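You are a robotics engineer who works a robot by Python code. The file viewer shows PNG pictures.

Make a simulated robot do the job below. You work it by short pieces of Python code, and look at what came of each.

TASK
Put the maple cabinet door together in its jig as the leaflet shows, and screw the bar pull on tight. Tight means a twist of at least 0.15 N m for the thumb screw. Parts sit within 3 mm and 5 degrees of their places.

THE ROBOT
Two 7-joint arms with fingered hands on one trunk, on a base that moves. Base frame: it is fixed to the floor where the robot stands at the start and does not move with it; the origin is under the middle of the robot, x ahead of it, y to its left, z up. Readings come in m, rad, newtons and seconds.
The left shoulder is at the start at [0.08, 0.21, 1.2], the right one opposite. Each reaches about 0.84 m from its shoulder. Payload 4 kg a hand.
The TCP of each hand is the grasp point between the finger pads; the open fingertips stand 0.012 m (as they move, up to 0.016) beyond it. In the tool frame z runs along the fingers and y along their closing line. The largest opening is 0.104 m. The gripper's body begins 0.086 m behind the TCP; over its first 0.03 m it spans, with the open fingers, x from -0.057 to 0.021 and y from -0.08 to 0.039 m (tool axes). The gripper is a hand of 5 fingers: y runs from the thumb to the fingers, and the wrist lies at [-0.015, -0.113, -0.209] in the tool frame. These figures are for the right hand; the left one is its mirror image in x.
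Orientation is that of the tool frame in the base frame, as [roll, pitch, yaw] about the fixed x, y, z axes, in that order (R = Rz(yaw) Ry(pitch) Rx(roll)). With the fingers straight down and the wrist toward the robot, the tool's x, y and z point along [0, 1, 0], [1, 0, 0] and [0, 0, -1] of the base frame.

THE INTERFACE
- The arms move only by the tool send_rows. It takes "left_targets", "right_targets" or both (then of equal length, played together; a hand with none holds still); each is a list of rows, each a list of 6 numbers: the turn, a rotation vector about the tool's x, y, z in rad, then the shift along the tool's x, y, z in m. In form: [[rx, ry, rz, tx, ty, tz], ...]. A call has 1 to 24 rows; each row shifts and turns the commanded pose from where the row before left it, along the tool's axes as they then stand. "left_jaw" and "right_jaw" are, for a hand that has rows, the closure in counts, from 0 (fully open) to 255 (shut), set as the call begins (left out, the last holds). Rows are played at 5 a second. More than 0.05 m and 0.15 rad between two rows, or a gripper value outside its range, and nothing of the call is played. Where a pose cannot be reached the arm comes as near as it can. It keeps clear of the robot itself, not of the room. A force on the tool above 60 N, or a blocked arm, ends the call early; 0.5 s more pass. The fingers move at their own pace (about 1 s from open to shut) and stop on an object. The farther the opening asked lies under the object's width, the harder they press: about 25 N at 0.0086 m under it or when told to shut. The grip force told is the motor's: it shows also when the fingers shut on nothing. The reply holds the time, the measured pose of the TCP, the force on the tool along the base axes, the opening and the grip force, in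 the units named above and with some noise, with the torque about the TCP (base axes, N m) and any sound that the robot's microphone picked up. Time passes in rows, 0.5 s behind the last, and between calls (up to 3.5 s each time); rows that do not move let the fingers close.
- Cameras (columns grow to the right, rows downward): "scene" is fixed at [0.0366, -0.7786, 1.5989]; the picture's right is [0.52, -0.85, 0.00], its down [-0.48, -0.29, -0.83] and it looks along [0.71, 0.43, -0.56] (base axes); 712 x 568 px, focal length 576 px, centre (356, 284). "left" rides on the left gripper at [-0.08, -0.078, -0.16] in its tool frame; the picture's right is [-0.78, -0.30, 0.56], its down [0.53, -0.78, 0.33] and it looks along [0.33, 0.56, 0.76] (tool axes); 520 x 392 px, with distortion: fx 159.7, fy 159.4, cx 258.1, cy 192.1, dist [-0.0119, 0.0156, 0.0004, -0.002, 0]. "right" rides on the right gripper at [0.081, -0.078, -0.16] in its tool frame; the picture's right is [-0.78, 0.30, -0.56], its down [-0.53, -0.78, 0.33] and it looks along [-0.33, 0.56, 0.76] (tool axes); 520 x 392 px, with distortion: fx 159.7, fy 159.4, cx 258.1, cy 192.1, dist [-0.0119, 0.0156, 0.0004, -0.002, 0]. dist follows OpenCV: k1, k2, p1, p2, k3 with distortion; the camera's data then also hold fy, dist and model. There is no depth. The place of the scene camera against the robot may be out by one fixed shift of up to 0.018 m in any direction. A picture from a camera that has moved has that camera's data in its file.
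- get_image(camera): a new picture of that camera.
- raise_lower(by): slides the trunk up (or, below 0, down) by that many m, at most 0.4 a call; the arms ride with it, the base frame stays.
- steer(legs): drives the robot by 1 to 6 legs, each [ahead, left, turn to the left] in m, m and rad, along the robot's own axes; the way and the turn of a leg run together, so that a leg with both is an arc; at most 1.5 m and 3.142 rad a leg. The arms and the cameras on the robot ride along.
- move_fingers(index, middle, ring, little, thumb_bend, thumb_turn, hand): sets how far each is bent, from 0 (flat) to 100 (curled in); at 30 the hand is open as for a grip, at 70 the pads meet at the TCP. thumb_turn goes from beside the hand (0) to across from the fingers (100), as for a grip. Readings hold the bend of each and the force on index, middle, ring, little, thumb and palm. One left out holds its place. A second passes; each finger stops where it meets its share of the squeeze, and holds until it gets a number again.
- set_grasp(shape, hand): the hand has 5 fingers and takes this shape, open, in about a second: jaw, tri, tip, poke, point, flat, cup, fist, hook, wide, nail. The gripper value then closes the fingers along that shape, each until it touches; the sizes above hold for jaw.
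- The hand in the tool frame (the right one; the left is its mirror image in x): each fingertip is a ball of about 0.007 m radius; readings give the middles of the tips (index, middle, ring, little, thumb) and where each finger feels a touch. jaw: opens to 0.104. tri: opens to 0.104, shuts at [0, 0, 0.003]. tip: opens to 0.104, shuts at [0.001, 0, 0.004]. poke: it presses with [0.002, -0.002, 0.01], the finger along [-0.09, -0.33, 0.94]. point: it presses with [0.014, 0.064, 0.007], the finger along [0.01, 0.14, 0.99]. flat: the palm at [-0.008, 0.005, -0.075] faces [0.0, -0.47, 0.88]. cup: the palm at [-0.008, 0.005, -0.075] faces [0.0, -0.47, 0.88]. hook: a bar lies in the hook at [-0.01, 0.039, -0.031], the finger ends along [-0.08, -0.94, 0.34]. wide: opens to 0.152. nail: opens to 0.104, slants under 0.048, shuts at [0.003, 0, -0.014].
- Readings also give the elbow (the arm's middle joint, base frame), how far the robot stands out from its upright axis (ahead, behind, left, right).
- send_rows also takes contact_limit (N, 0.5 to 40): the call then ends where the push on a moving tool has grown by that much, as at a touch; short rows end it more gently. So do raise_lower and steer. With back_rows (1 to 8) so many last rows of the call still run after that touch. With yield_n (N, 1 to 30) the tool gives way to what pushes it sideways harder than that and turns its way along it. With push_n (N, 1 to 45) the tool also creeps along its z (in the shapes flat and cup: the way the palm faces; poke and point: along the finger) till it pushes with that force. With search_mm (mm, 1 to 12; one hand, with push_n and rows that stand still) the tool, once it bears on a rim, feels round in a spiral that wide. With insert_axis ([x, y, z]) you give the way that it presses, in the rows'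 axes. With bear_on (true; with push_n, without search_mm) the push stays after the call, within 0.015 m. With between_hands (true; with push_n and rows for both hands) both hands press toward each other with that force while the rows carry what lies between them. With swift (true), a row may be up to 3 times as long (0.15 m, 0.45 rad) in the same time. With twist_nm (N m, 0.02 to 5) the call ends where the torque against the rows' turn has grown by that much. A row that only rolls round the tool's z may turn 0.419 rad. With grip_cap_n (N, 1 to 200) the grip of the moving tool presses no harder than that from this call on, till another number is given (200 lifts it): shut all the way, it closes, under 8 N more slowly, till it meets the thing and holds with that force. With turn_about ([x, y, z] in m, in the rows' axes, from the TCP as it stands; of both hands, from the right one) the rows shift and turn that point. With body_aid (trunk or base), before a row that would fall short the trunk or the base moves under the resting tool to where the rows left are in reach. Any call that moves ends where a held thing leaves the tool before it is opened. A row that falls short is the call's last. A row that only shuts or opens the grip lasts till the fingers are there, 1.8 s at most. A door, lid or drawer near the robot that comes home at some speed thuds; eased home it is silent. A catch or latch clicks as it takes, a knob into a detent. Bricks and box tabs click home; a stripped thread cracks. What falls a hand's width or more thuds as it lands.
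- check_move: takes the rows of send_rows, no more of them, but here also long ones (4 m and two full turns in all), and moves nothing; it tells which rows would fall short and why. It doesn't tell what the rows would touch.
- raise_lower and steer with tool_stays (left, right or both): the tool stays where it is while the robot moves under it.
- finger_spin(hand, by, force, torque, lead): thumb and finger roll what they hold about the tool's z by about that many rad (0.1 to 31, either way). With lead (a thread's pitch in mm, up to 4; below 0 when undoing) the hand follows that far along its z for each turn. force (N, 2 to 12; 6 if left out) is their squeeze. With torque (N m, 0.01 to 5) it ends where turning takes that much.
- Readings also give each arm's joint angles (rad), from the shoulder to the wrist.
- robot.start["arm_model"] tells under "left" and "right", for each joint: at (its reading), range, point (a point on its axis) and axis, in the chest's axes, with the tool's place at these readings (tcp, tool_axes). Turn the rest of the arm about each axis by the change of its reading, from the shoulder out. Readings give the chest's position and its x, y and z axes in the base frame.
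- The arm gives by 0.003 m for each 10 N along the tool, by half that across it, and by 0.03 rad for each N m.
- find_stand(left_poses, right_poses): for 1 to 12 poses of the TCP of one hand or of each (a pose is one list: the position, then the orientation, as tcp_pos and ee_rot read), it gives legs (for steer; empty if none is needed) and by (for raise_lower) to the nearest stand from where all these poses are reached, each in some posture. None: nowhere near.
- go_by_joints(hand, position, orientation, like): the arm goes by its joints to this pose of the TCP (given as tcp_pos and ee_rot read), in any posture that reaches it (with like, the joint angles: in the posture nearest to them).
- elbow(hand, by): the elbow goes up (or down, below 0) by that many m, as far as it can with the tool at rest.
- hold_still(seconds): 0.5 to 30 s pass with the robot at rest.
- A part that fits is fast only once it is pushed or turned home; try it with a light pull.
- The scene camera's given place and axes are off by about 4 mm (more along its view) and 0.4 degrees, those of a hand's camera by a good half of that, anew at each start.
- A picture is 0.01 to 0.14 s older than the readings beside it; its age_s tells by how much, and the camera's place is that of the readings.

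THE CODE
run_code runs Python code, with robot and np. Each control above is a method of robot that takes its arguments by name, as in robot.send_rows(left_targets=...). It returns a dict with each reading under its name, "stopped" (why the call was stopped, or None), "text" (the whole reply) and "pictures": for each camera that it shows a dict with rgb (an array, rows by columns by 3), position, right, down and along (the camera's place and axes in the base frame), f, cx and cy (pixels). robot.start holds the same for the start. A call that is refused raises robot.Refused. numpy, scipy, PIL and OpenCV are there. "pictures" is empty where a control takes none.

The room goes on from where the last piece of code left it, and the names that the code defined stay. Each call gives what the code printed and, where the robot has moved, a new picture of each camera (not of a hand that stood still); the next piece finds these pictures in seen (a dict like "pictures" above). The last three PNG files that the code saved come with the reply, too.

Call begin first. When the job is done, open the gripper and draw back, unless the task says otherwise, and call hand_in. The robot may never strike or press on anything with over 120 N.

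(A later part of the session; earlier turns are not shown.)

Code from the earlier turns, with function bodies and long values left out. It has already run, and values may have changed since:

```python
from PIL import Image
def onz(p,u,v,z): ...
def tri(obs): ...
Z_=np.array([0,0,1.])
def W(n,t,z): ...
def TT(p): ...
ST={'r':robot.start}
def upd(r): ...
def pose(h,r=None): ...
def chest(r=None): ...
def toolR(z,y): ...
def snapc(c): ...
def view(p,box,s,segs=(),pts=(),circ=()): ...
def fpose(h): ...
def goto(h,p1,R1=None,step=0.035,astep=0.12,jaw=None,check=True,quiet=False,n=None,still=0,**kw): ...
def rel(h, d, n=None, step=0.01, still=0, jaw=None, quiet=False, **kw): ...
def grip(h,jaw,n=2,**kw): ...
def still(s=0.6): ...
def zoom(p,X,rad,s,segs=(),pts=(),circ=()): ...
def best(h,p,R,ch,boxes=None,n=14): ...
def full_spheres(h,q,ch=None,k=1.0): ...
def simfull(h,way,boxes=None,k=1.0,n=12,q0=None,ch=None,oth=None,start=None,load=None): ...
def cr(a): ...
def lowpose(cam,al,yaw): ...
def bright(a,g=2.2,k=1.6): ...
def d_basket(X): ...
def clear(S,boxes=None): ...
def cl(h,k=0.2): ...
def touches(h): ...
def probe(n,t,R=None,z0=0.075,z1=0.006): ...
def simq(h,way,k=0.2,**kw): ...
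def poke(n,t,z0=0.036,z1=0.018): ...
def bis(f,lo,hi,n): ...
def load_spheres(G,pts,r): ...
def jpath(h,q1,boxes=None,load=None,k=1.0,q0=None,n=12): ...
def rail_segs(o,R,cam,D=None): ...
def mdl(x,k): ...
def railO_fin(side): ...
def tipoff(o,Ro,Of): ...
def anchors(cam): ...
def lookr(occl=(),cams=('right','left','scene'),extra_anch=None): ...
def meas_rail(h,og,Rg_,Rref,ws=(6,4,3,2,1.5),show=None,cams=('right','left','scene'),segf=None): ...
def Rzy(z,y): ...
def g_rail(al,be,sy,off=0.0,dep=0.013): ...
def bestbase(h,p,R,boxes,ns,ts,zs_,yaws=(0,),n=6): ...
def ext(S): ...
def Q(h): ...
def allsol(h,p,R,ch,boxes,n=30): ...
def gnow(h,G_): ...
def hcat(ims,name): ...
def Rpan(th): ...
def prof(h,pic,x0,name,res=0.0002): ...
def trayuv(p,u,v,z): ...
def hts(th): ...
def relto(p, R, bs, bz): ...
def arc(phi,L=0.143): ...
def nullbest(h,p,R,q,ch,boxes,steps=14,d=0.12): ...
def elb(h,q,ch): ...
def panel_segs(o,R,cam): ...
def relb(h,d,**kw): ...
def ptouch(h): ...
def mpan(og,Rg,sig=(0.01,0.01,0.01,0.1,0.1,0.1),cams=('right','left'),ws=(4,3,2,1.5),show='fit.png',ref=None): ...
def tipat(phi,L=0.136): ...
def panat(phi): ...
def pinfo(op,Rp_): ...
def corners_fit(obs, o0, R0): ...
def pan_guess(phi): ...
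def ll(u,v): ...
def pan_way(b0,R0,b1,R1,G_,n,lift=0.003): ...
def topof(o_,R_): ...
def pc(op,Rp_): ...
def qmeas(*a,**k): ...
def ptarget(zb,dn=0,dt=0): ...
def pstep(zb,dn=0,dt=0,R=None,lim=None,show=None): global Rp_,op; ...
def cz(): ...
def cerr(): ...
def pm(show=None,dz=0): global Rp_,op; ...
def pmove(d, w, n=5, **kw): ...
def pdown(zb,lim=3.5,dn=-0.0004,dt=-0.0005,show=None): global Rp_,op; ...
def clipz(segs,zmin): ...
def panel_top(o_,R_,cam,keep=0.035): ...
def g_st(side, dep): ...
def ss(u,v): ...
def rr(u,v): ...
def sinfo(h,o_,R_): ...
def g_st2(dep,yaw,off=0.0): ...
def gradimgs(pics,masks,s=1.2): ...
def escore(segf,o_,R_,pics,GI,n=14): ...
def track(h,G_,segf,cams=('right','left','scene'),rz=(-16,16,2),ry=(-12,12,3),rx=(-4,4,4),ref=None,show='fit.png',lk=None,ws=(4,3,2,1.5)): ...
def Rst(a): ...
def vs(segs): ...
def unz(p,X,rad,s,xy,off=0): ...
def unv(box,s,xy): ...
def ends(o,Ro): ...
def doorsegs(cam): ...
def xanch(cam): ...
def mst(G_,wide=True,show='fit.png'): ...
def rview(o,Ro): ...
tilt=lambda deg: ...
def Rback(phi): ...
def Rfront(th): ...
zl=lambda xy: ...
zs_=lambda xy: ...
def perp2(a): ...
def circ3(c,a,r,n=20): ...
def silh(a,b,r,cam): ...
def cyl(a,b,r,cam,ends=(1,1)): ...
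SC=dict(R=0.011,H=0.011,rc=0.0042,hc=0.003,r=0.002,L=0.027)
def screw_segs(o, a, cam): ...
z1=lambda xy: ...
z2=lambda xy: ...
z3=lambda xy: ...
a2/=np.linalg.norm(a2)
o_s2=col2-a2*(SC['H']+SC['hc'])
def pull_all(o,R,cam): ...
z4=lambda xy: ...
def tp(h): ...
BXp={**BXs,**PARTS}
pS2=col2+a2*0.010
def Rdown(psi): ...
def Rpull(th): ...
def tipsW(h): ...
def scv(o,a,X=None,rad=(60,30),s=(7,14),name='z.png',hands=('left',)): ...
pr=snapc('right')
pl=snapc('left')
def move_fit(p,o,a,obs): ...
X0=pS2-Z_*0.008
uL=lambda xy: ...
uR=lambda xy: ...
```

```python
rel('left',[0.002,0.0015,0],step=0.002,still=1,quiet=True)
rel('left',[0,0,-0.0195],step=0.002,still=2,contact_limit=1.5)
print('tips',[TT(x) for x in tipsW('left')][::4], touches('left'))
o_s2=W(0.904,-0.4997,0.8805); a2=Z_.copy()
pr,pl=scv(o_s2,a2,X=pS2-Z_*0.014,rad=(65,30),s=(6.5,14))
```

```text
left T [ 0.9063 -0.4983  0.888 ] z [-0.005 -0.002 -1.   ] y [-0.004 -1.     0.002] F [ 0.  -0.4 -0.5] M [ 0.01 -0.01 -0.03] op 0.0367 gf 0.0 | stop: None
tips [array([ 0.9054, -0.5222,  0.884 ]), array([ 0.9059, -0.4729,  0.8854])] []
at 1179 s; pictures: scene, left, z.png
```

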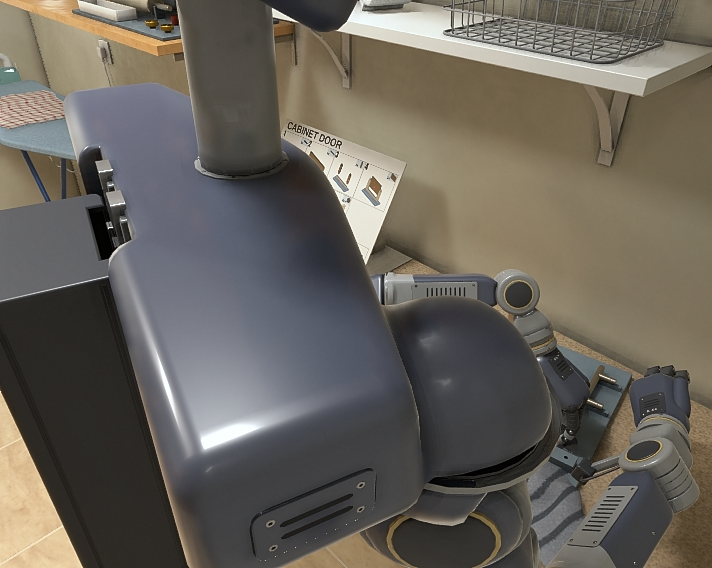

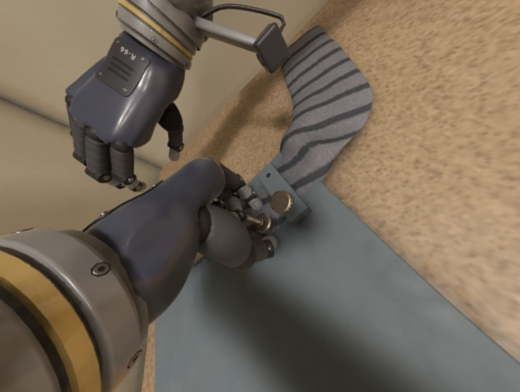

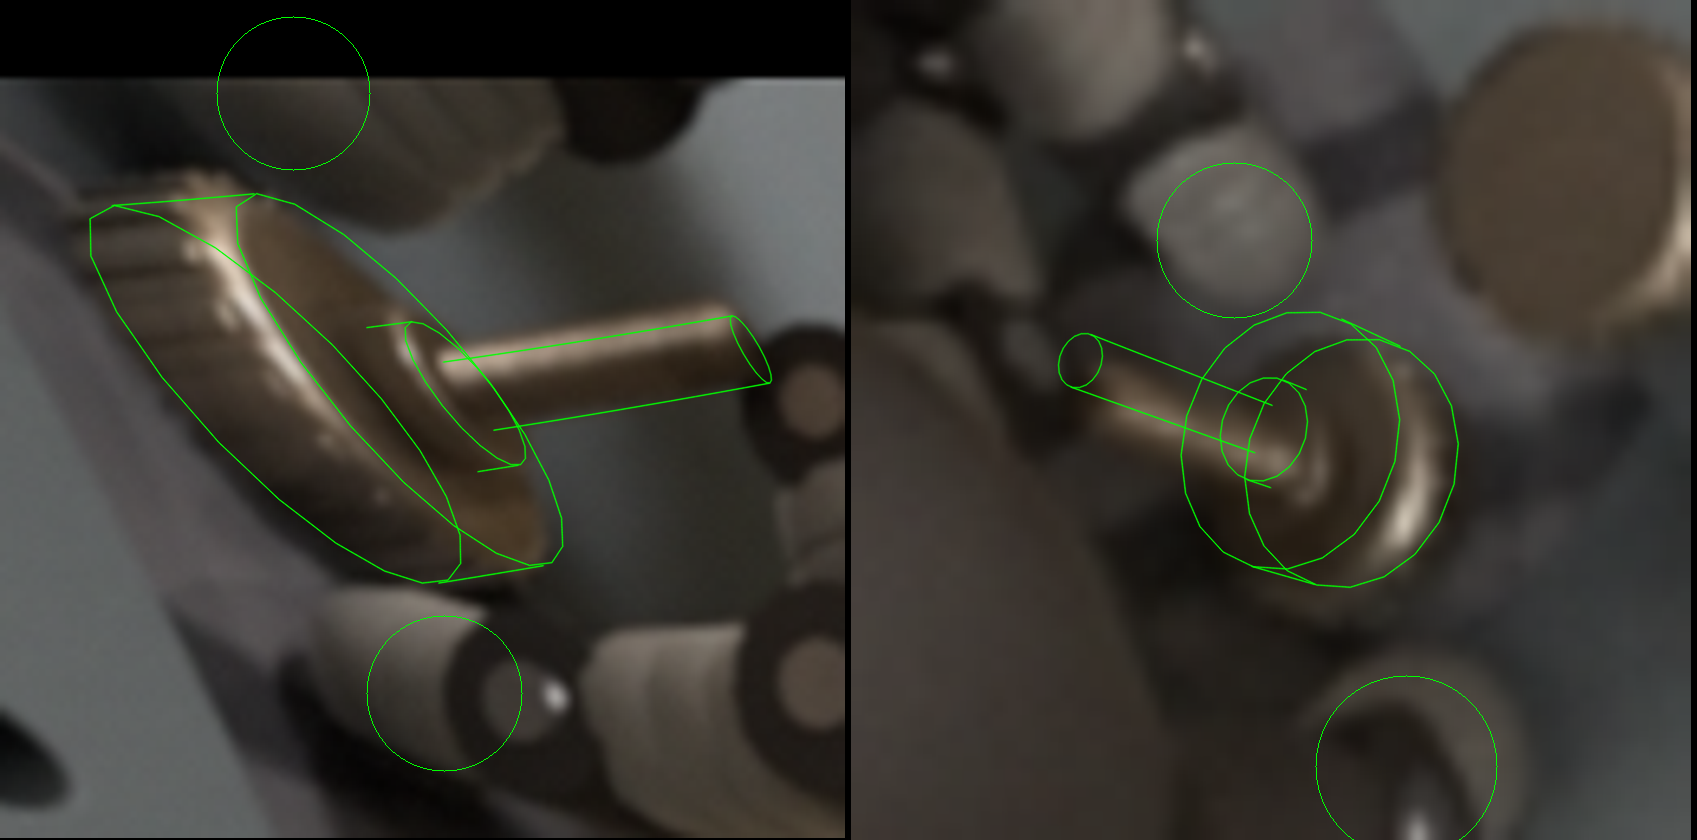

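```python
grip('left',255,10,grip_cap_n=6)
print('tips',[TT(x) for x in tipsW('left')][::4], touches('left'))
pr,pl=scv(o_s2,a2,X=pS2-Z_*0.014,rad=(65,30),s=(6.5,14))
```

```text
left T [ 0.9063 -0.4983  0.8883] z [-0.005 -0.002 -1.   ] y [-0.004 -1.     0.002] F [ 0.   0.3 -0.6] M [ 0.01  0.02 -0.06] op 0.0166 gf 5.3 | stop: None
  fingers [6.0, 0.0, 0.0, 0.0, 6.1, 0.1] bend [64.0, 99.0, 100.0, 100.0, 62.0, 100.0] tips [[0.5, 13.3, 3.8], [8.7, -2.6, -57.0], [25.1, -5.1, -64.2], [37.4, -6.3, -69.4], [-0.2, -18.0, 3.7]]
tips [array([ 0.906 , -0.5113,  0.8843]), array([ 0.9055, -0.48  ,  0.8844])] [(0, [0.9061, -0.5067, 0.884]), (4, [0.9076, -0.4849, 0.8852])]
at 1182 s; pictures: scene, left, z.png
```

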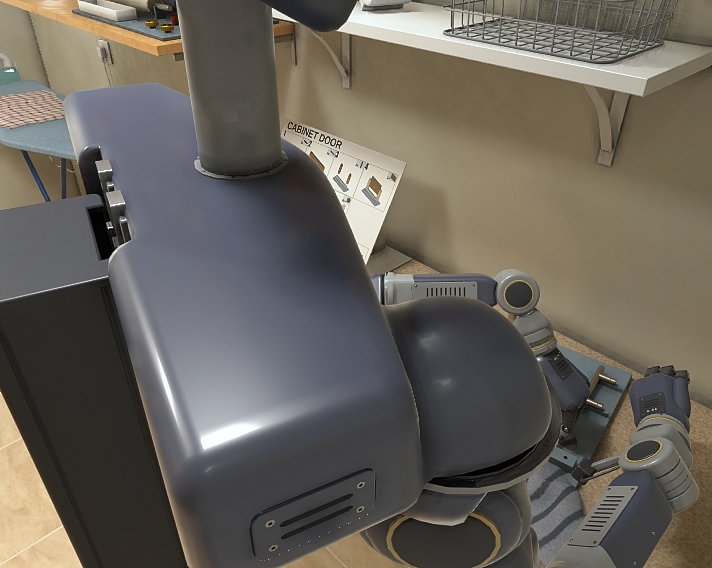

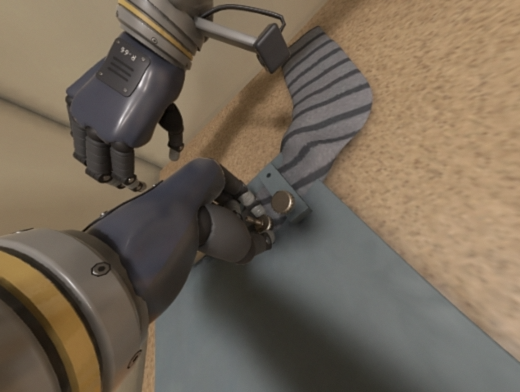

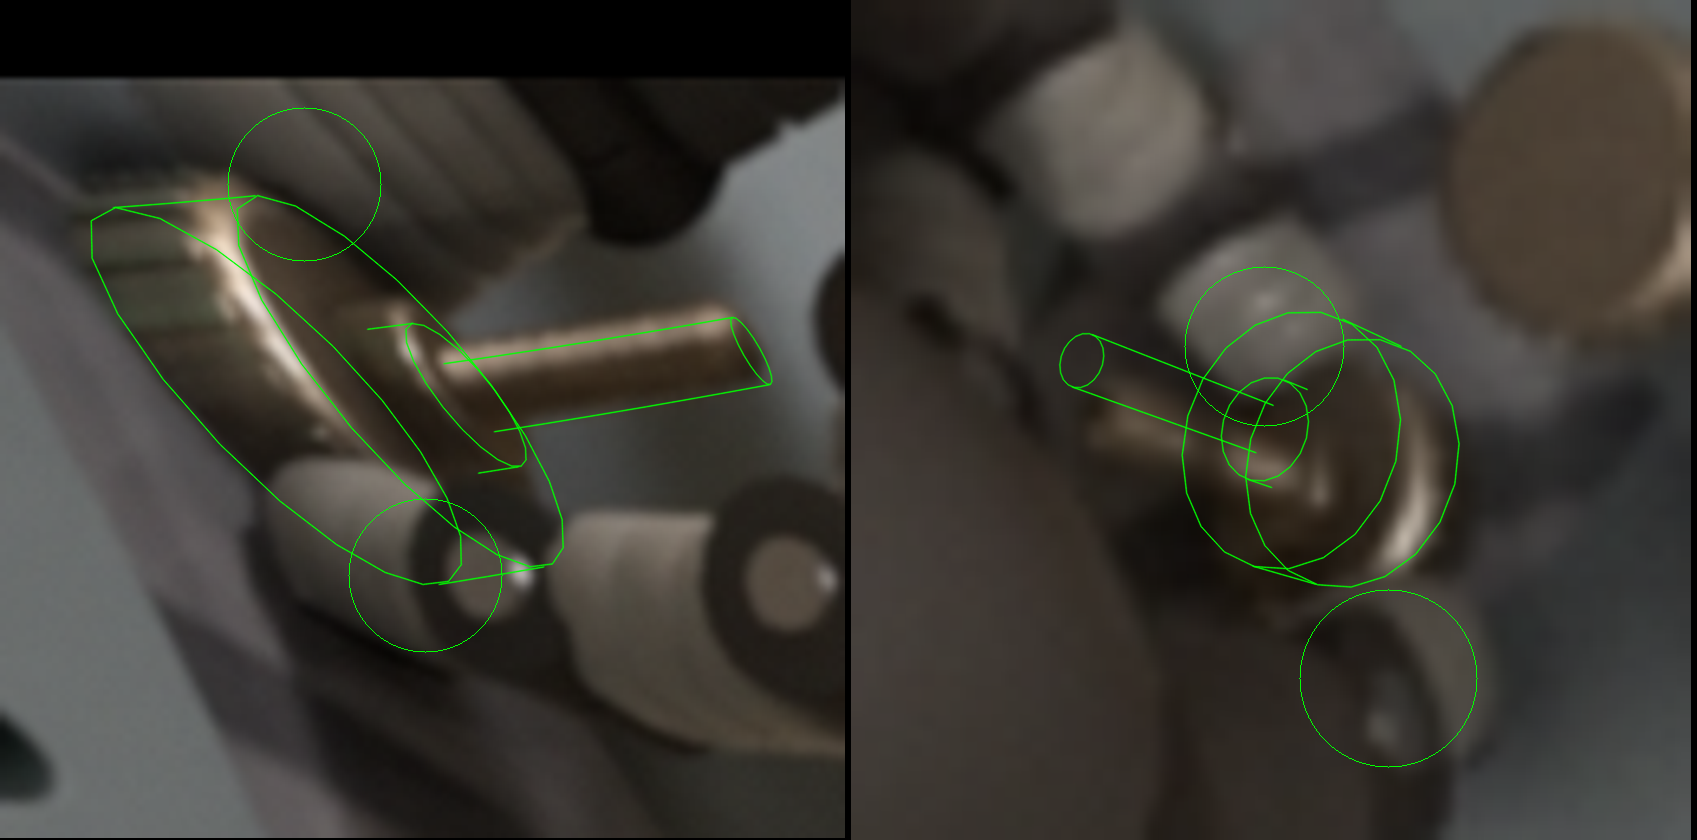

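```python
rel('left',[0,0,0.045],step=0.006,still=2)
print(touches('left'))
ch=chest(); out=[]
for n_ in (0.80,0.88):
  for t_ in (-0.40,-0.48):
    for az in (-75,-105,-135):
      for el in (0,-20):
        a,e=np.radians(az),np.radians(el); d=np.array([np.cos(a)*np.cos(e),np.sin(a)*np.cos(e),np.sin(e)])
        hfw=np.array([-np.sin(a),np.cos(a),0]); up=np.cross(d,hfw); up*=np.sign(up[2])
        P_=W(n_,t_,0.99+(0.06 if el else 0))
        for roll in (0,45,90):
            r_=np.radians(roll); yl=hfw*np.cos(r_)-up*np.sin(r_)
            bl=best('left',P_,toolR(d,yl),ch,BXp,n=4)
            if bl is None: continue
            for sg in (1,-1):
                yr=sg*np.cross(d,yl)
                if yr[2]>0.75: continue
                br=best('right',P_,toolR(-d,yr),ch,BXp,n=4)
                if br is None: continue
                out.append((round(min(bl[1],br[1],bl[2][0]*15,br[2][0]*15),2),n_,t_,az,el,roll,np.round(yr,2),bl[1],bl[2],br[1],br[2],bl[0],br[0]))
out.sort(key=lambda a:-a[0])
for r_ in out[:12]: print(r_[:11])
```

```text
left T [ 0.9046 -0.4964  0.933 ] z [-0.005 -0.002 -1.   ] y [-0.004 -1.     0.002] F [-0.3 -0.4 -0.8] M [ 0.    0.02 -0.01] op 0.0162 gf 5.8 | stop: None
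  > right_mean force (n t z) [ 0.35 -0.09  0.51]
[(0, [0.9046, -0.5058, 0.9297]), (4, [0.9059, -0.4841, 0.9292])]
(0.59, 0.8, -0.4, -135, 0, 45, array([-0.5 ,  0.5 , -0.71]), 0.59, (0.061, 'tray'), 0.63, (0.06, 'roomdoor'))
(0.59, 0.8, -0.4, -135, 0, 90, array([ 0.71, -0.71,  0.  ]), 0.59, (0.082, 'tray'), 0.77, (0.057, 'table'))
(0.53, 0.8, -0.4, -105, -20, 90, array([ 0.97, -0.26,  0.  ]), 0.53, (0.061, 'door'), 0.58, (0.046, 'table'))
(0.52, 0.8, -0.48, -105, -20, 90, array([ 0.97, -0.26,  0.  ]), 0.61, (0.126, 'door'), 0.52, (0.044, 'roomdoor'))
(0.47, 0.88, -0.4, -135, -20, 45, array([-0.33,  0.67, -0.66]), 0.47, (0.113, 'brR4'), 1.04, (0.035, 'roomdoor'))
(0.36, 0.8, -0.4, -135, -20, 0, array([ 0.24,  0.24, -0.94]), 0.46, (0.091, 'table'), 0.42, (0.024, 'roomdoor'))
(0.36, 0.8, -0.4, -135, -20, 45, array([-0.33,  0.67, -0.66]), 0.36, (0.114, 'table'), 0.56, (0.072, 'screws'))
(0.31, 0.8, -0.48, -105, 0, 90, array([ 0.97, -0.26,  0.  ]), 0.63, (0.061, 'screws'), 0.31, (0.033, 'screws'))
(0.3, 0.8, -0.48, -135, -20, 90, array([-0.71,  0.71, -0.  ]), 0.63, (0.121, 'brR5'), 0.37, (0.02, 'table'))
(0.29, 0.8, -0.4, -105, 0, 90, array([ 0.97, -0.26,  0.  ]), 0.29, (0.082, 'tray'), 0.57, (0.032, 'screws'))
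(0.26, 0.88, -0.4, -105, -20, 45, array([-0.62,  0.42, -0.66]), 0.56, (0.108, 'table'), 0.54, (0.017, 'roomdoor'))
(0.24, 0.88, -0.4, -135, -20, 90, array([ 0.71, -0.71,  0.  ]), 0.59, (0.086, 'brR3'), 0.24, (0.045, 'screws'))
at 1185 s; pictures: scene, left
```

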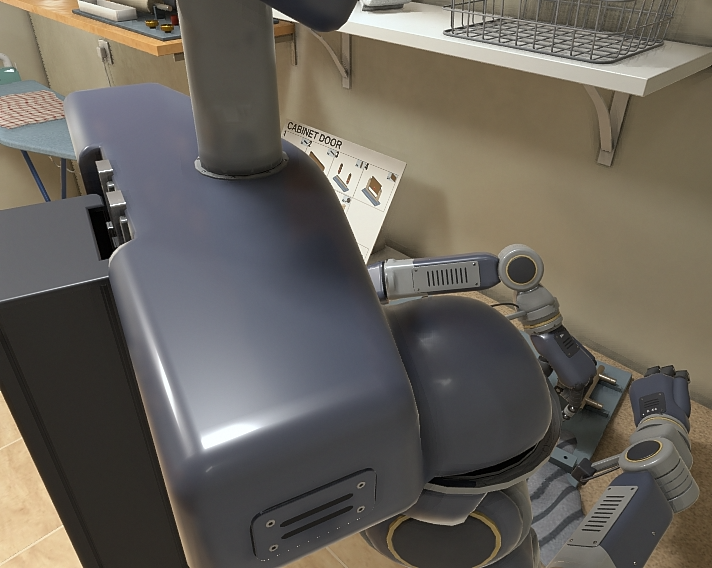

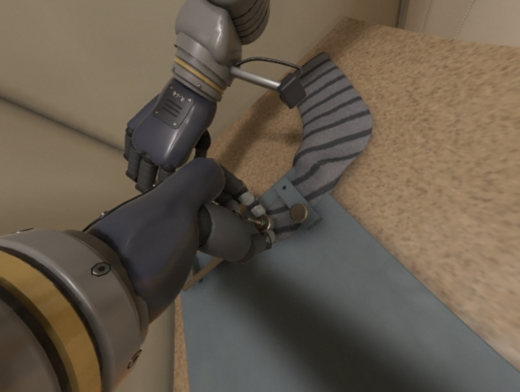

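```python
az=np.radians(-130); d=np.array([np.cos(az),np.sin(az),0]); PH=W(0.81,-0.39,0.985)
RHl=toolR(d,[0,0,-1]); yr=np.array([-np.sin(az),np.cos(az),0]); RHr=toolR(-d,yr); print(yr)
preR=PH-RHr[:,2]*0.07
pr0,Rr0=pose('right'); pl0,Rl0=pose('left')
wayR=[(W(0.93,-0.66,1.03),Rr0),(W(0.80,-0.60,1.03),toolR([0.8,0.2,-0.56],[0.5,-0.3,0.6])),(preR+Z_*0.02-RHr[:,2]*0.04,RHr)]
wayL=[(W(0.90,-0.42,0.99),Rl0),(PH,RHl)]
qL1,rows=simfull('left',wayL[:1],BXp)
qR,rows=simfull('right',wayR,BXp,oth=full_spheres('left',qL1))
qL,rows=simfull('left',wayL,BXp,oth=full_spheres('right',qR))
```

```text
[ 0.766  -0.6428  0.    ]
  sim [ 0.7   0.72 -1.01  1.61  1.11 -1.5  -0.75] clear (-0.001, 'screws') other 0.035 err 0.0001 jm 0.51
  sim [ 0.79  0.18 -0.82  1.77  0.92 -0.74 -1.48] clear (0.042, 'screws') other 0.095 err 0.0002 jm 0.80
  sim [ 0.91 -0.74 -0.51  2.05  1.42 -0.71 -1.41] clear (0.069, 'screws') other 0.118 err 0.0000 jm 0.41
  sim [ 0.8  -0.9  -0.36  1.85  1.63 -1.03 -0.66] clear (0.065, 'screws') other 0.090 err 0.0000 jm 0.25
  sim [ 0.7   0.72 -1.01  1.61  1.11 -1.5  -0.75] clear (-0.001, 'screws') other 0.085 err 0.0001 jm 0.51
  sim [ 0.81  0.45 -0.79  1.43  1.25 -2.01  1.46] clear (0.027, 'screws') other 0.093 err 0.0000 jm 0.00
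at 1185 s; pictures: none, as the robot has not moved
```

```python
import io,contextlib
def qsim(*a,**k):
    with contextlib.redirect_stdout(io.StringIO()): return simfull(*a,**k)
res=[]
for n_,t_,z_ in ((0.81,-0.39,0.985),(0.85,-0.40,0.985),(0.82,-0.46,1.02),(0.86,-0.46,1.02)):
  for azd in (-105,-118,-130):
    for el in (0,-15):
      for roll in (45,68,90):
        a,e=np.radians(azd),np.radians(el); d=np.array([np.cos(a)*np.cos(e),np.sin(a)*np.cos(e),np.sin(e)])
        hfw=np.array([-np.sin(a),np.cos(a),0]); up=np.cross(d,hfw); up*=np.sign(up[2]); r_=np.radians(roll); yl=hfw*np.cos(r_)-up*np.sin(r_)
        P_=W(n_,t_,z_+(0.04 if el else 0)); Rl=toolR(d,yl)
        qL,rl=qsim('left',[(P_,Rl)],BXp,n=6,q0=qL1,start=wayL[0])
        if rl[-1,3]<0.25 or rl[-1,2]>0.002: continue
        for sg in (1,-1):
            yr=sg*np.cross(d,yl)
            if yr[2]>0.75: continue
            Rr=toolR(-d,yr)
            qR,rr=qsim('right',[wayR[0],wayR[1],(P_-Rr[:,2]*0.08,Rr),(P_,Rr)],BXp,n=5)
            res.append((round(min(rl[-1,3],rr[2:,3].min(),rr[2:,0].min()*12,rl[-1,0]*12+0.1),2),n_,t_,z_,azd,el,roll,np.round(yr,2),rl[-1].round(3),rr[-1].round(3),P_,Rl,Rr))
res.sort(key=lambda a:-a[0])
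for r_ in res[:10]: print(r_[:10])
```

```text
(np.float64(0.34), 0.82, -0.46, 1.02, -105, 0, 68, array([ 0.9 , -0.24,  0.37]), array([0.02 , 0.097, 0.   , 0.403]), array([ 0.045, -0.006,  0.   ,  0.712]))
(np.float64(0.34), 0.86, -0.46, 1.02, -105, 0, 68, array([ 0.9 , -0.24,  0.37]), array([0.02 , 0.093, 0.   , 0.44 ]), array([ 0.034, -0.031,  0.   ,  0.838]))
(np.float64(0.33), 0.82, -0.46, 1.02, -118, 0, 68, array([ 0.82, -0.44,  0.37]), array([0.019, 0.091, 0.   , 0.327]), array([ 0.046, -0.002,  0.   ,  0.705]))
(np.float64(0.33), 0.86, -0.46, 1.02, -118, 0, 68, array([ 0.82, -0.44,  0.37]), array([0.019, 0.093, 0.   , 0.367]), array([ 0.042, -0.027,  0.   ,  0.839]))
(np.float64(0.29), 0.86, -0.46, 1.02, -105, 0, 90, array([ 0.97, -0.26,  0.  ]), array([0.024, 0.094, 0.   , 0.293]), array([ 0.036, -0.04 ,  0.   ,  0.9  ]))
(np.float64(0.29), 0.86, -0.46, 1.02, -130, 0, 68, array([ 0.71, -0.6 ,  0.37]), array([0.019, 0.09 , 0.   , 0.289]), array([ 0.044, -0.026,  0.   ,  0.599]))
(np.float64(0.26), 0.82, -0.46, 1.02, -130, 0, 68, array([ 0.71, -0.6 ,  0.37]), array([0.019, 0.085, 0.   , 0.259]), array([0.046, 0.002, 0.   , 0.498]))
(np.float64(0.25), 0.82, -0.46, 1.02, -105, 0, 90, array([ 0.97, -0.26,  0.  ]), array([0.024, 0.096, 0.   , 0.252]), array([ 0.041, -0.003,  0.   ,  0.74 ]))
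(np.float64(0.16), 0.82, -0.46, 1.02, -105, -15, 68, array([ 0.87, -0.33,  0.36]), array([0.055, 0.097, 0.   , 0.262]), array([ 0.017, -0.004,  0.   ,  0.703]))
(np.float64(0.16), 0.86, -0.46, 1.02, -105, -15, 68, array([ 0.87, -0.33,  0.36]), array([0.056, 0.093, 0.   , 0.304]), array([ 0.017, -0.028,  0.   ,  0.461]))
at 1185 s; pictures: none, as the robot has not moved
```

```python
a=np.radians(-108); d=np.array([np.cos(a),np.sin(a),0]); hfw=np.array([-np.sin(a),np.cos(a),0]); r_=np.radians(65); yl=hfw*np.cos(r_)-np.array([0,0,1])*np.sin(r_)
PH=W(0.82,-0.43,1.0); RHl=toolR(d,yl); yr=np.cross(d,yl); yr*=np.sign(yr[0]); RHr=toolR(-d,yr); print(yr)
wayL=[(W(0.90,-0.47,1.0),Rl0),(W(0.89,-0.40,1.01),Rl0),(PH,RHl)]
qL1,rows=simfull('left',wayL[:2],BXp)
wayR=[(W(0.93,-0.66,1.03),Rr0),(W(0.82,-0.62,1.03),toolR([0.7,0.4,-0.5],[0.6,-0.3,0.6])),(PH-RHr[:,2]*0.09+Z_*0.01,RHr)]
qR,rows=simfull('right',wayR,BXp,oth=full_spheres('left',qL1))
qL,rows=simfull('left',wayL,BXp,oth=full_spheres('right',qR))
qR2,rows=simfull('right',[(PH,RHr)],BXp,oth=full_spheres('left',qL),q0=qR,start=wayR[-1])
```

```text
[ 0.8619 -0.2801  0.4226]
  sim [ 0.54  0.78 -1.    1.55  1.09 -1.44 -0.64] clear (-0.0, 'screws') other 0.031 err 0.0001 jm 0.57
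  sim [ 0.76  0.72 -1.    1.69  1.13 -1.57 -0.73] clear (0.062, 'screws') other 0.051 err 0.0001 jm 0.44
  sim [ 0.79  0.18 -0.82  1.77  0.92 -0.74 -1.48] clear (0.042, 'screws') other 0.117 err 0.0002 jm 0.80
  sim [ 1.   -0.46 -0.54  1.95  1.34 -0.94 -1.03] clear (0.063, 'roomdoor') other 0.136 err 0.0000 jm 0.61
  sim [ 0.96 -0.26 -0.63  1.48  1.76 -1.36 -0.74] clear (0.031, 'table') other 0.060 err 0.0000 jm 0.64
  sim [ 0.54  0.78 -1.    1.55  1.09 -1.44 -0.64] clear (-0.0, 'screws') other 0.017 err 0.0001 jm 0.57
  sim [ 0.76  0.72 -1.    1.69  1.13 -1.57 -0.73] clear (0.062, 'screws') other 0.020 err 0.0001 jm 0.44
  sim [ 0.99  0.01 -0.73  1.81  1.   -1.68  1.27] clear (0.026, 'screws') other 0.058 err 0.0000 jm 0.33
  sim [ 0.95 -0.31 -0.89  1.41  1.82 -1.11 -0.91] clear (0.021, 'table') other 0.034 err 0.0002 jm 0.67
at 1185 s; pictures: none, as the robot has not moved
```

```python
PH=W(0.82,-0.43,1.015); wayL[2]=(PH,RHl); wayR[2]=(PH-RHr[:,2]*0.10+Z_*0.005,RHr)
for p_,R_ in wayL[:2]: goto('left',p_,R_,step=0.015,quiet=True)
for p_,R_ in wayR: goto('right',p_,R_,step=0.025,quiet=True)
upd(robot.set_grasp(shape='tip',hand='right')); grip('right',165,4,grip_cap_n=6)
goto('left',PH,RHl,step=0.012,astep=0.07,still=3)
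print(touches('left'),np.round(Q('left'),2),np.round(Q('right'),2))
```

```text
right T [ 0.787  -0.5256  1.0195] z [0.31  0.951 0.002] y [ 0.863 -0.282  0.42 ] F [-0.1 -0.7  0.4] M [-0.01  0.01 -0.01] op 0.0368 gf 0.0 | stop: None
  fingers [0.1, 0.0, 0.0, 0.0, 0.1, 0.0] bend [55.0, 93.0, 95.0, 96.0, 56.0, 100.0] tips [[-0.8, 25.8, 4.1], [-8.4, -4.1, -47.0], [-24.4, -6.5, -55.3], [-36.6, -7.4, -62.5], [-0.7, -27.3, 2.7]]
left T [ 0.8202 -0.4294  1.0154] z [-0.304 -0.953  0.002] y [ 0.399 -0.129 -0.908] F [ 0.1 -0.4 -0.3] M [-0.01  0.02 -0.01] op 0.0158 gf 6.1 | stop: None
  > left_mean force (n t z) [-0.41  0.03 -0.73]
[(0, [0.8229, -0.4341, 1.0059]), (4, [0.8135, -0.431, 1.0266])] [ 0.95  0.03 -0.7   1.85  1.03 -1.7   1.33] [ 0.95 -0.27 -0.6   1.52  1.75 -1.37 -0.69]
at 1207 s; pictures: scene, right, left
```

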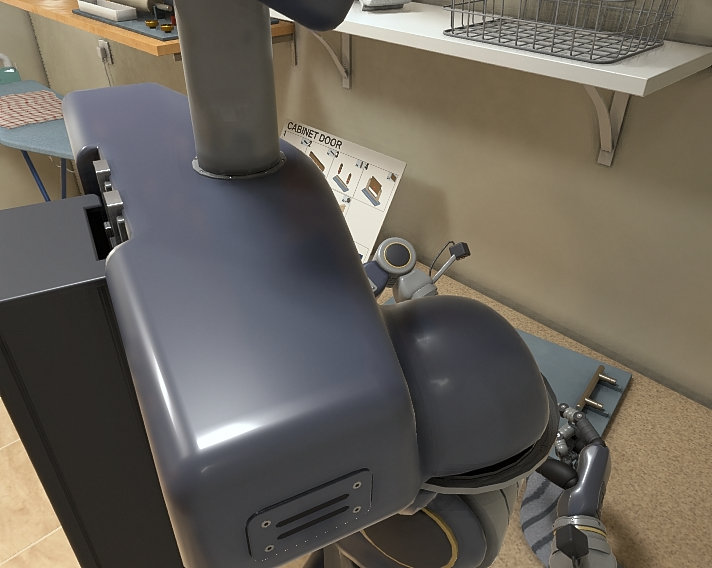

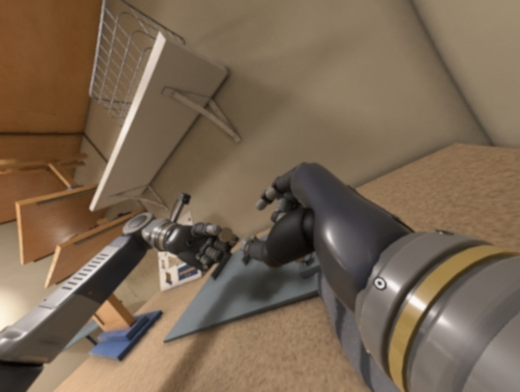

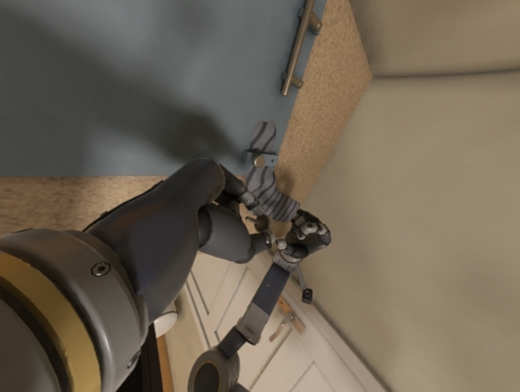

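```python
def scr_left():
    p,R=fpose('left'); c=np.mean([W(*x[1]) for x in touches('left')],0); return c,R
cL=[]
for i in range(3):
    still('left',2) if False else None
c,Rl=scr_left(); print('rim centre in left tool',Rl.T@(c-fpose('left')[0]))
GS=np.array([0.0005,-0.0022,0.0085])
p,Rl=fpose('left'); oS=p+Rl@GS; aS=-Rl[:,2]
goto('right',oS-aS*0.030,RHr,step=0.012,still=3)
pr,pl=scv(oS,aS,X=oS-aS*0.008,rad=(35,35),s=(12,12),hands=('left','right'))
```

```text
rim centre in left tool [ 0.001  -0.0012  0.0029]
right T [ 0.8087 -0.4663  1.0189] z [0.31  0.951 0.002] y [ 0.863 -0.282  0.42 ] F [ 0.8 -0.1  0.1] M [-0.01  0.01 -0.03] op 0.0368 gf 0.0 | stop: None
at 1209 s; pictures: scene, right, z.png
```

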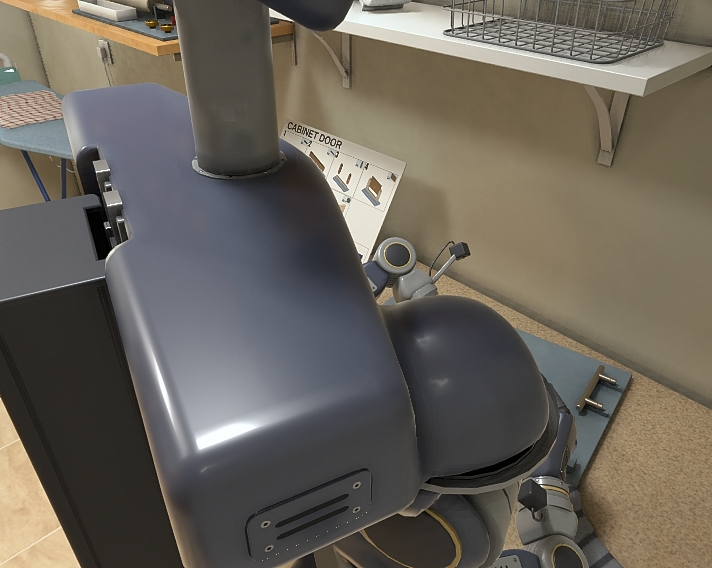

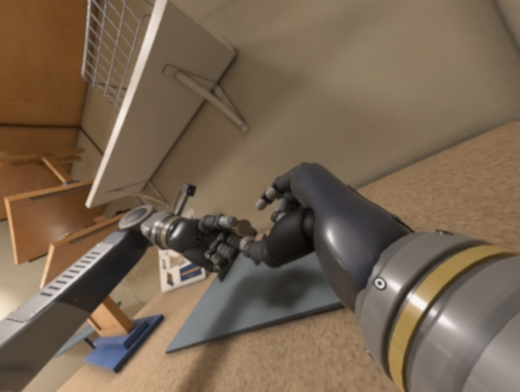

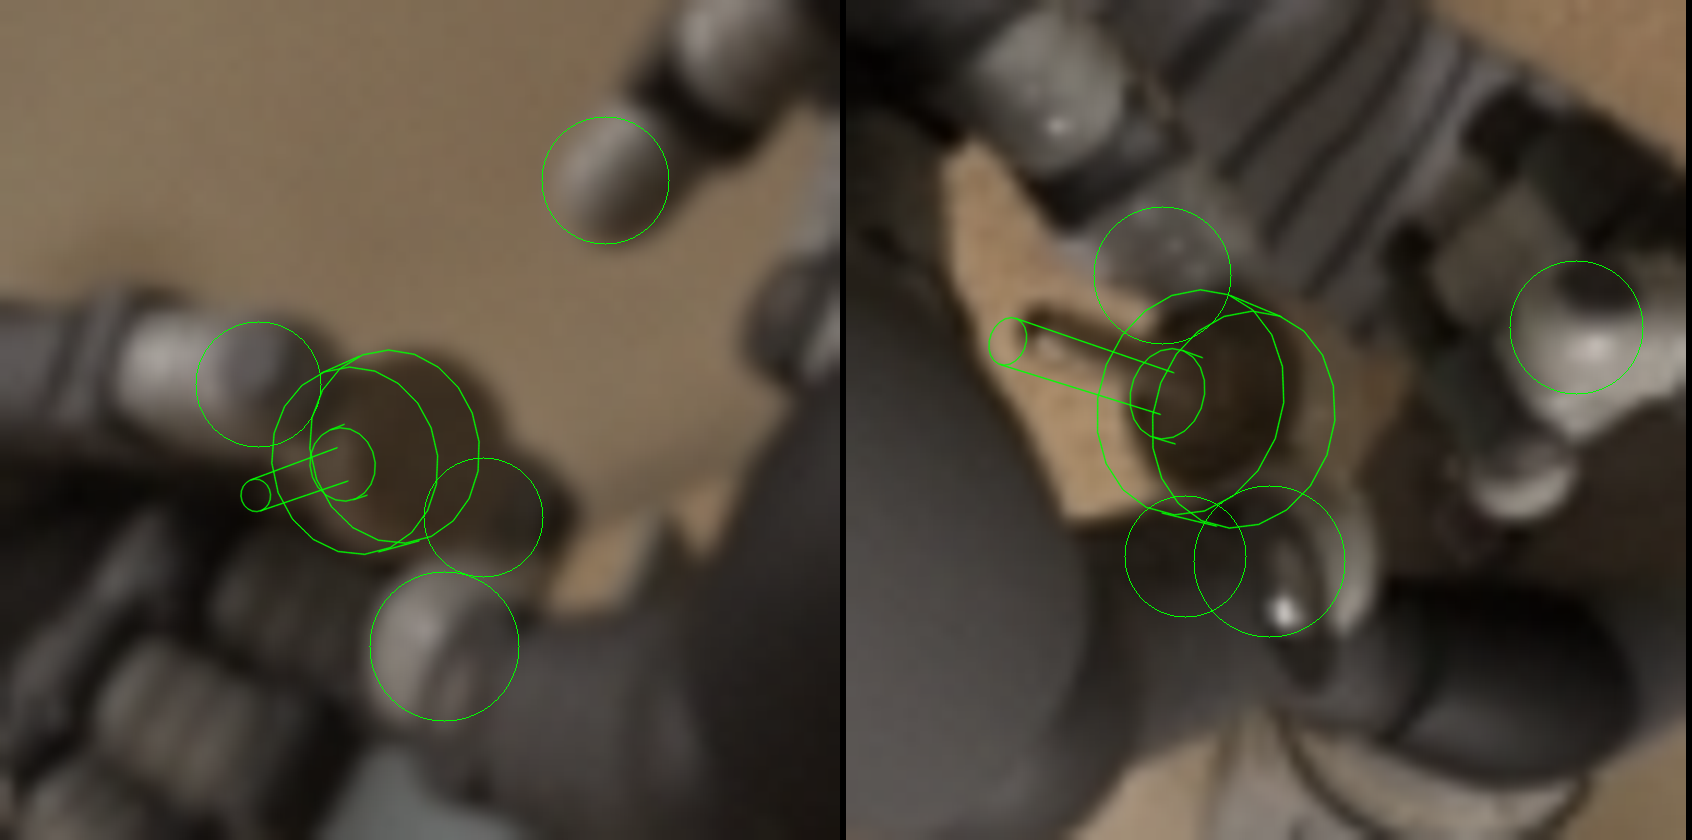

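```python
goto('right',oS+aS*0.0003-RHr[:,0]*0.001,RHr,step=0.004,still=3,contact_limit=1.5)
print(touches('left'),touches('right'))
p,R=fpose('right'); print('screw top in right tool',R.T@(oS-p))
pr,pl=scv(oS,aS,X=oS-aS*0.0,rad=(35,35),s=(12,12),hands=('left','right'))
```

```text
right T [ 0.8144 -0.4369  1.0151] z [ 0.312  0.95  -0.005] y [ 0.86  -0.28   0.427] F [ 0.4 -1.  -0.5] M [0.02 0.01 0.01] op 0.0368 gf 0.1 | stop: None
[(0, [0.823, -0.4345, 1.0064]), (4, [0.8139, -0.4299, 1.0261])] []
screw top in right tool [ 0.0018  0.0022 -0.0003]
at 1211 s; pictures: scene, right, z.png
```

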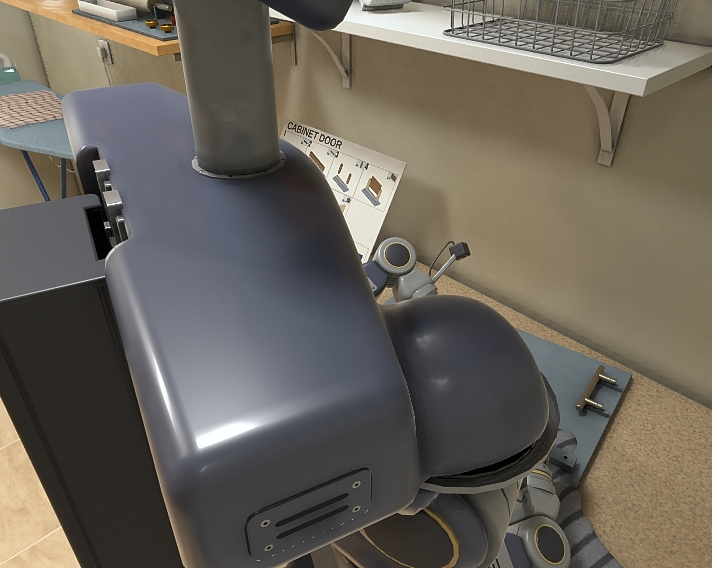

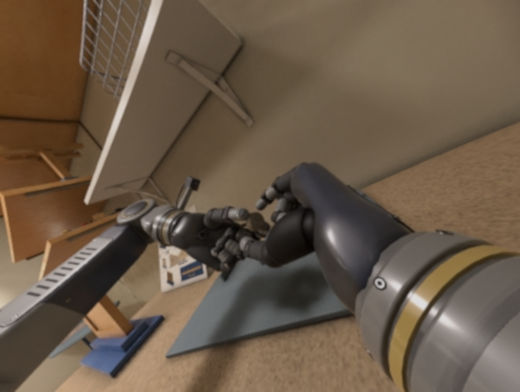

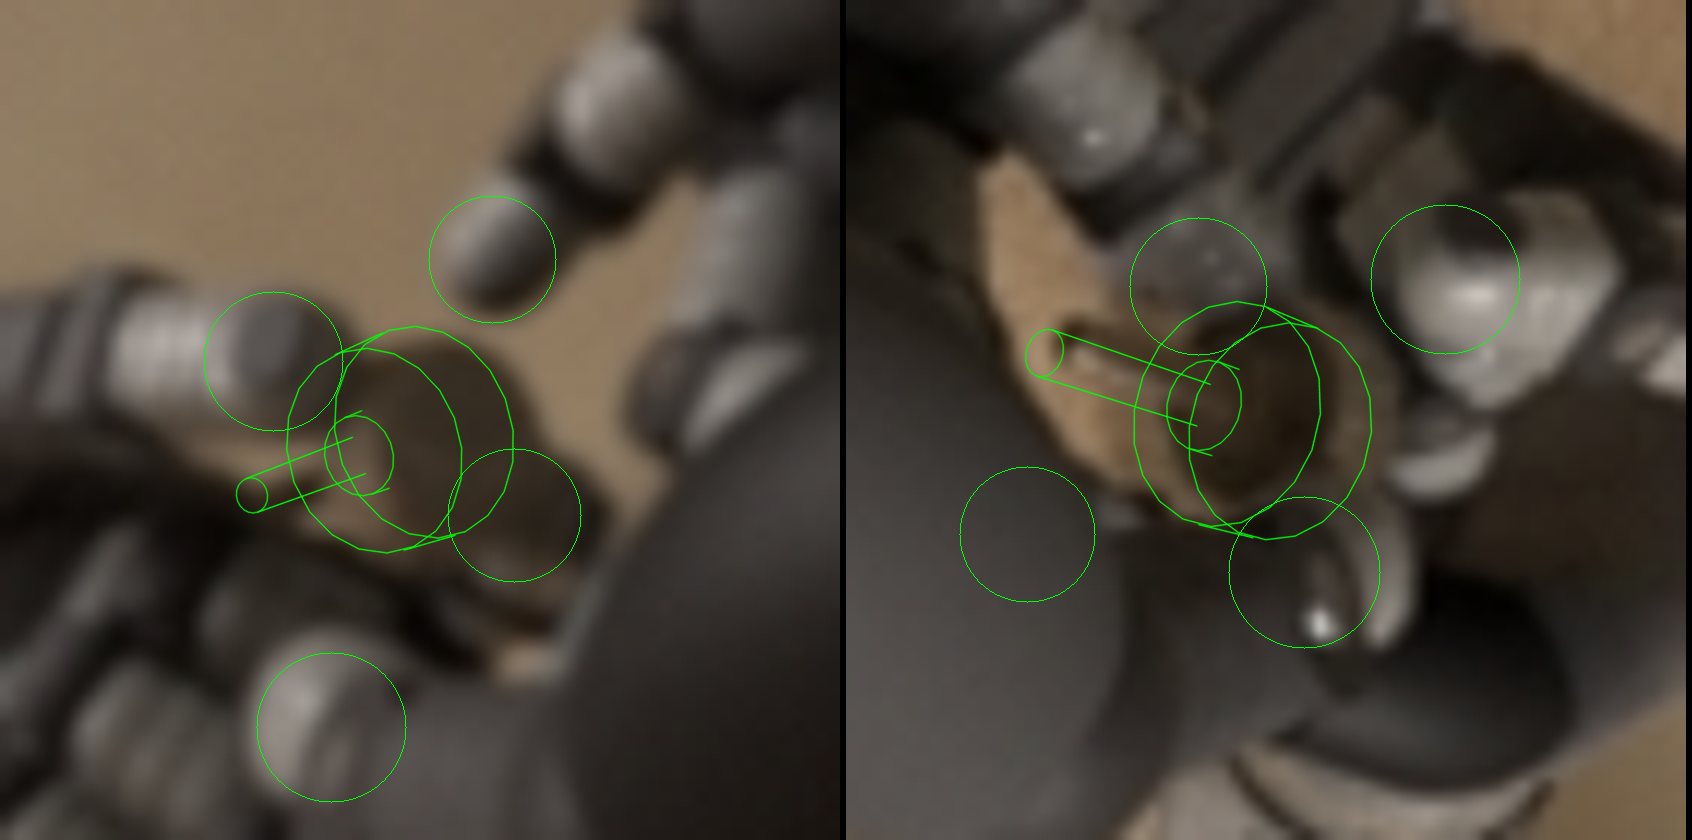

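```python
grip('right',255,10,grip_cap_n=6)
print(touches('left'),touches('right'), ST['r']['left_finger forces'], ST['r']['left_ft_force'])
p,R=fpose('right'); print([np.round(R.T@(W(*x[1])-p)*1000,1) for x in touches('right')],[np.round(R.T@(W(*x[1])-p)*1000,1) for x in touches('left')])
pr,pl=scv(oS,aS,X=oS-aS*0.0,rad=(35,35),s=(12,12),hands=('left','right'))
```

```text
right T [ 0.8145 -0.437   1.0151] z [ 0.312  0.95  -0.005] y [ 0.86  -0.28   0.427] F [-0.  -0.2 -1. ] M [-0.02 -0.03  0.01] op 0.0164 gf 5.8 | stop: None
  fingers [6.2, 0.0, 0.0, 0.1, 5.5, 0.0] bend [62.0, 100.0, 100.0, 100.0, 63.0, 100.0] tips [[-0.2, 15.6, 4.3], [-8.8, -2.3, -59.4], [-25.1, -4.9, -66.1], [-36.6, -4.6, -71.1], [-0.2, -16.5, 3.6]]
[(0, [0.8217, -0.4343, 1.0059]), (4, [0.8136, -0.43, 1.026])] [(0, [0.8246, -0.4368, 1.0211]), (4, [0.805, -0.4311, 1.0114])] [6.0, 0.0, 0.1, 0.1, 5.9, 0.1] [-0.6, -0.5, -0.7]
[array([ 2. , 10.3,  3.3]), array([  2. , -12.3,   2.7])] [array([-10.2,   0.6,   4.9]), array([11.8,  1. ,  6.4])]
at 1214 s; pictures: scene, right, z.png
```

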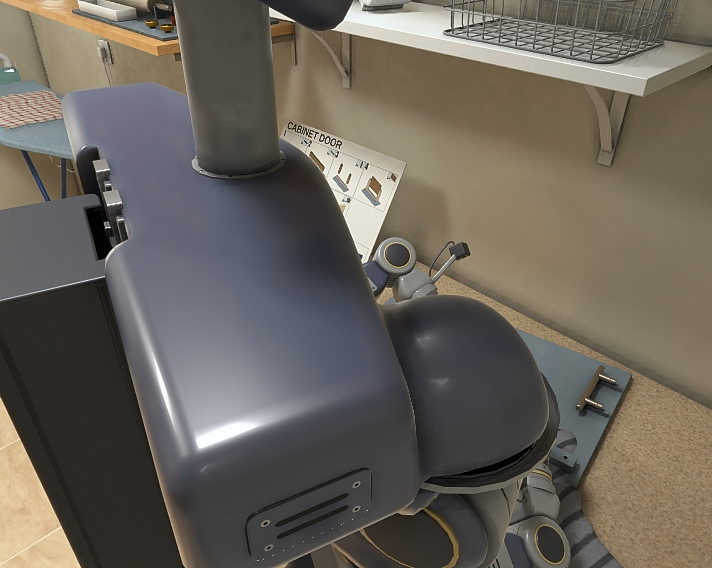

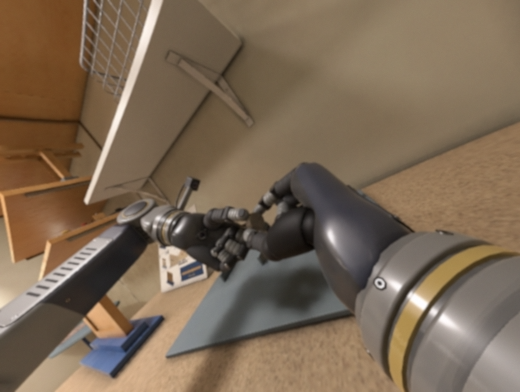

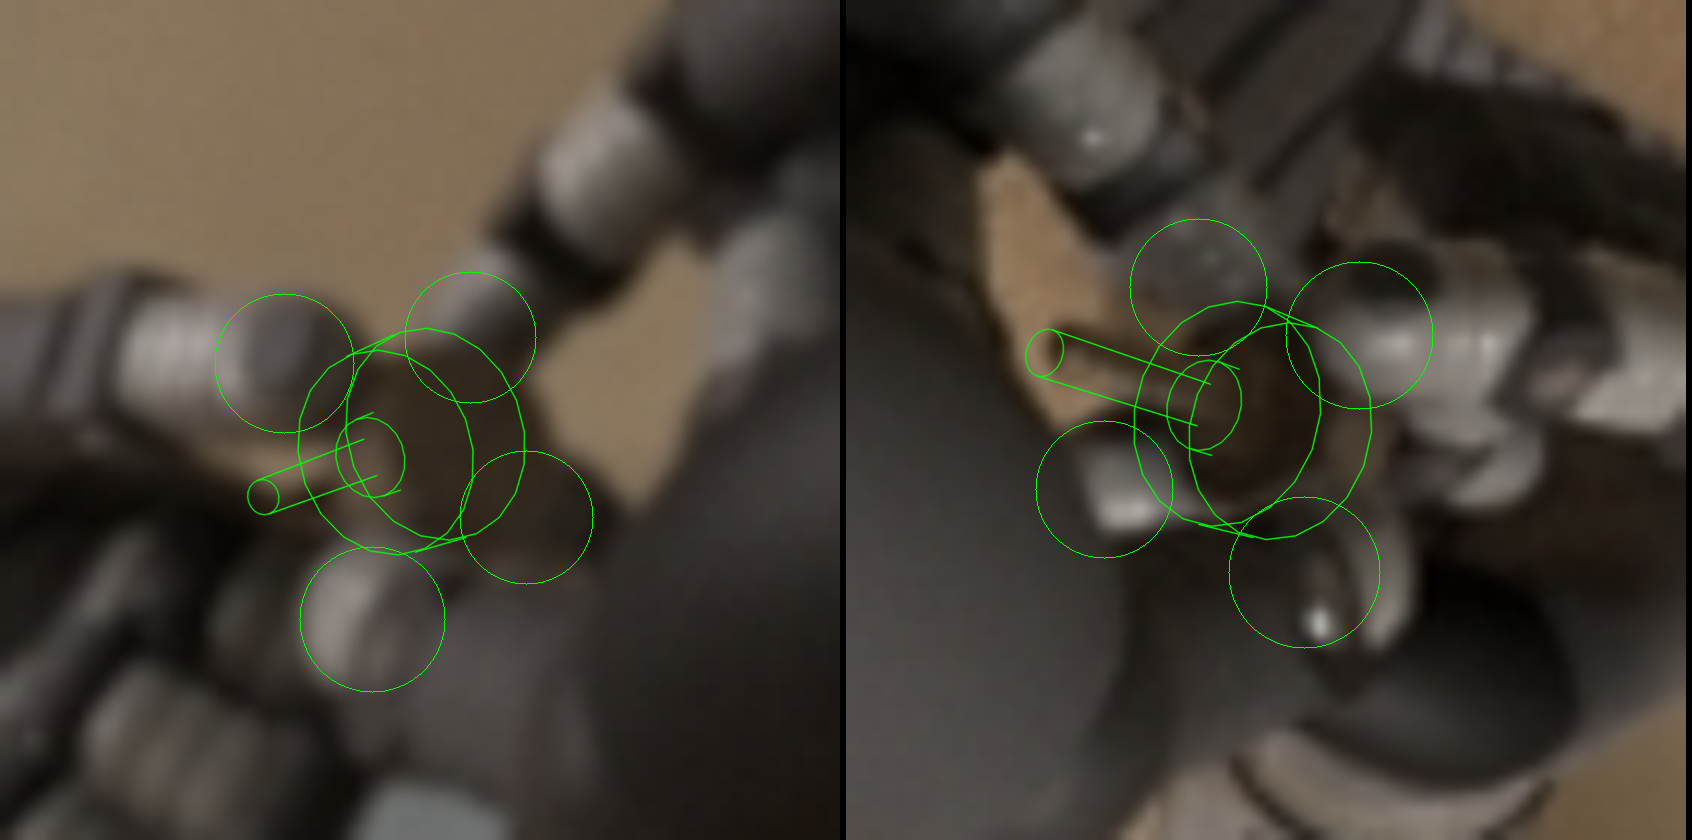

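```python
grip('left',170,6)
print(touches('right'),ST['r']['right_finger forces'])
p,R=pose('left'); goto('left',p-R[:,2]*0.055,R,step=0.008,still=2)
print(touches('right'),tp('right'))
p,R=fpose('right'); GSr=np.array([0.0,-0.0005,-0.0008]); oS=p+R@GSr; aS=R[:,2]
pr,pl=scv(oS,aS,X=oS+aS*0.012,rad=(30,30),s=(14,14),hands=('right',))
```

```text
left T [ 0.8201 -0.4292  1.0155] z [-0.309 -0.951 -0.   ] y [ 0.4   -0.13  -0.907] F [0.  0.3 0.6] M [0.01 0.   0.  ] op 0.0325 gf 0.1 | stop: None
  fingers [0.0, 0.1, 0.1, 0.1, 0.0, 0.0] bend [56.0, 93.0, 95.0, 96.0, 58.0, 100.0] tips [[-0.1, 23.9, 3.9], [7.8, -2.5, -47.2], [24.9, -7.4, -55.1], [35.8, -7.8, -62.0], [-0.1, -24.7, 3.0]]
[(0, [0.8249, -0.4365, 1.0212]), (4, [0.8059, -0.4309, 1.0113])] [5.8, 0.0, 0.0, 0.0, 5.8, 0.0]
left T [ 0.8377 -0.3788  1.016 ] z [-0.306 -0.952  0.002] y [ 0.4   -0.13  -0.907] F [-0.5 -0.1 -0.4] M [-0.02 -0.01  0.01] op 0.0325 gf 0.1 | stop: None
[(0, [0.8251, -0.4362, 1.0204]), (4, [0.805, -0.4317, 1.0126])] [[-0.2, 15.6, 4.3], [-8.8, -2.3, -59.4], [-25.2, -3.9, -65.9], [-36.6, -4.6, -71.1], [1.8, -16.2, 3.3]]
at 1219 s; pictures: scene, left, z.png
```

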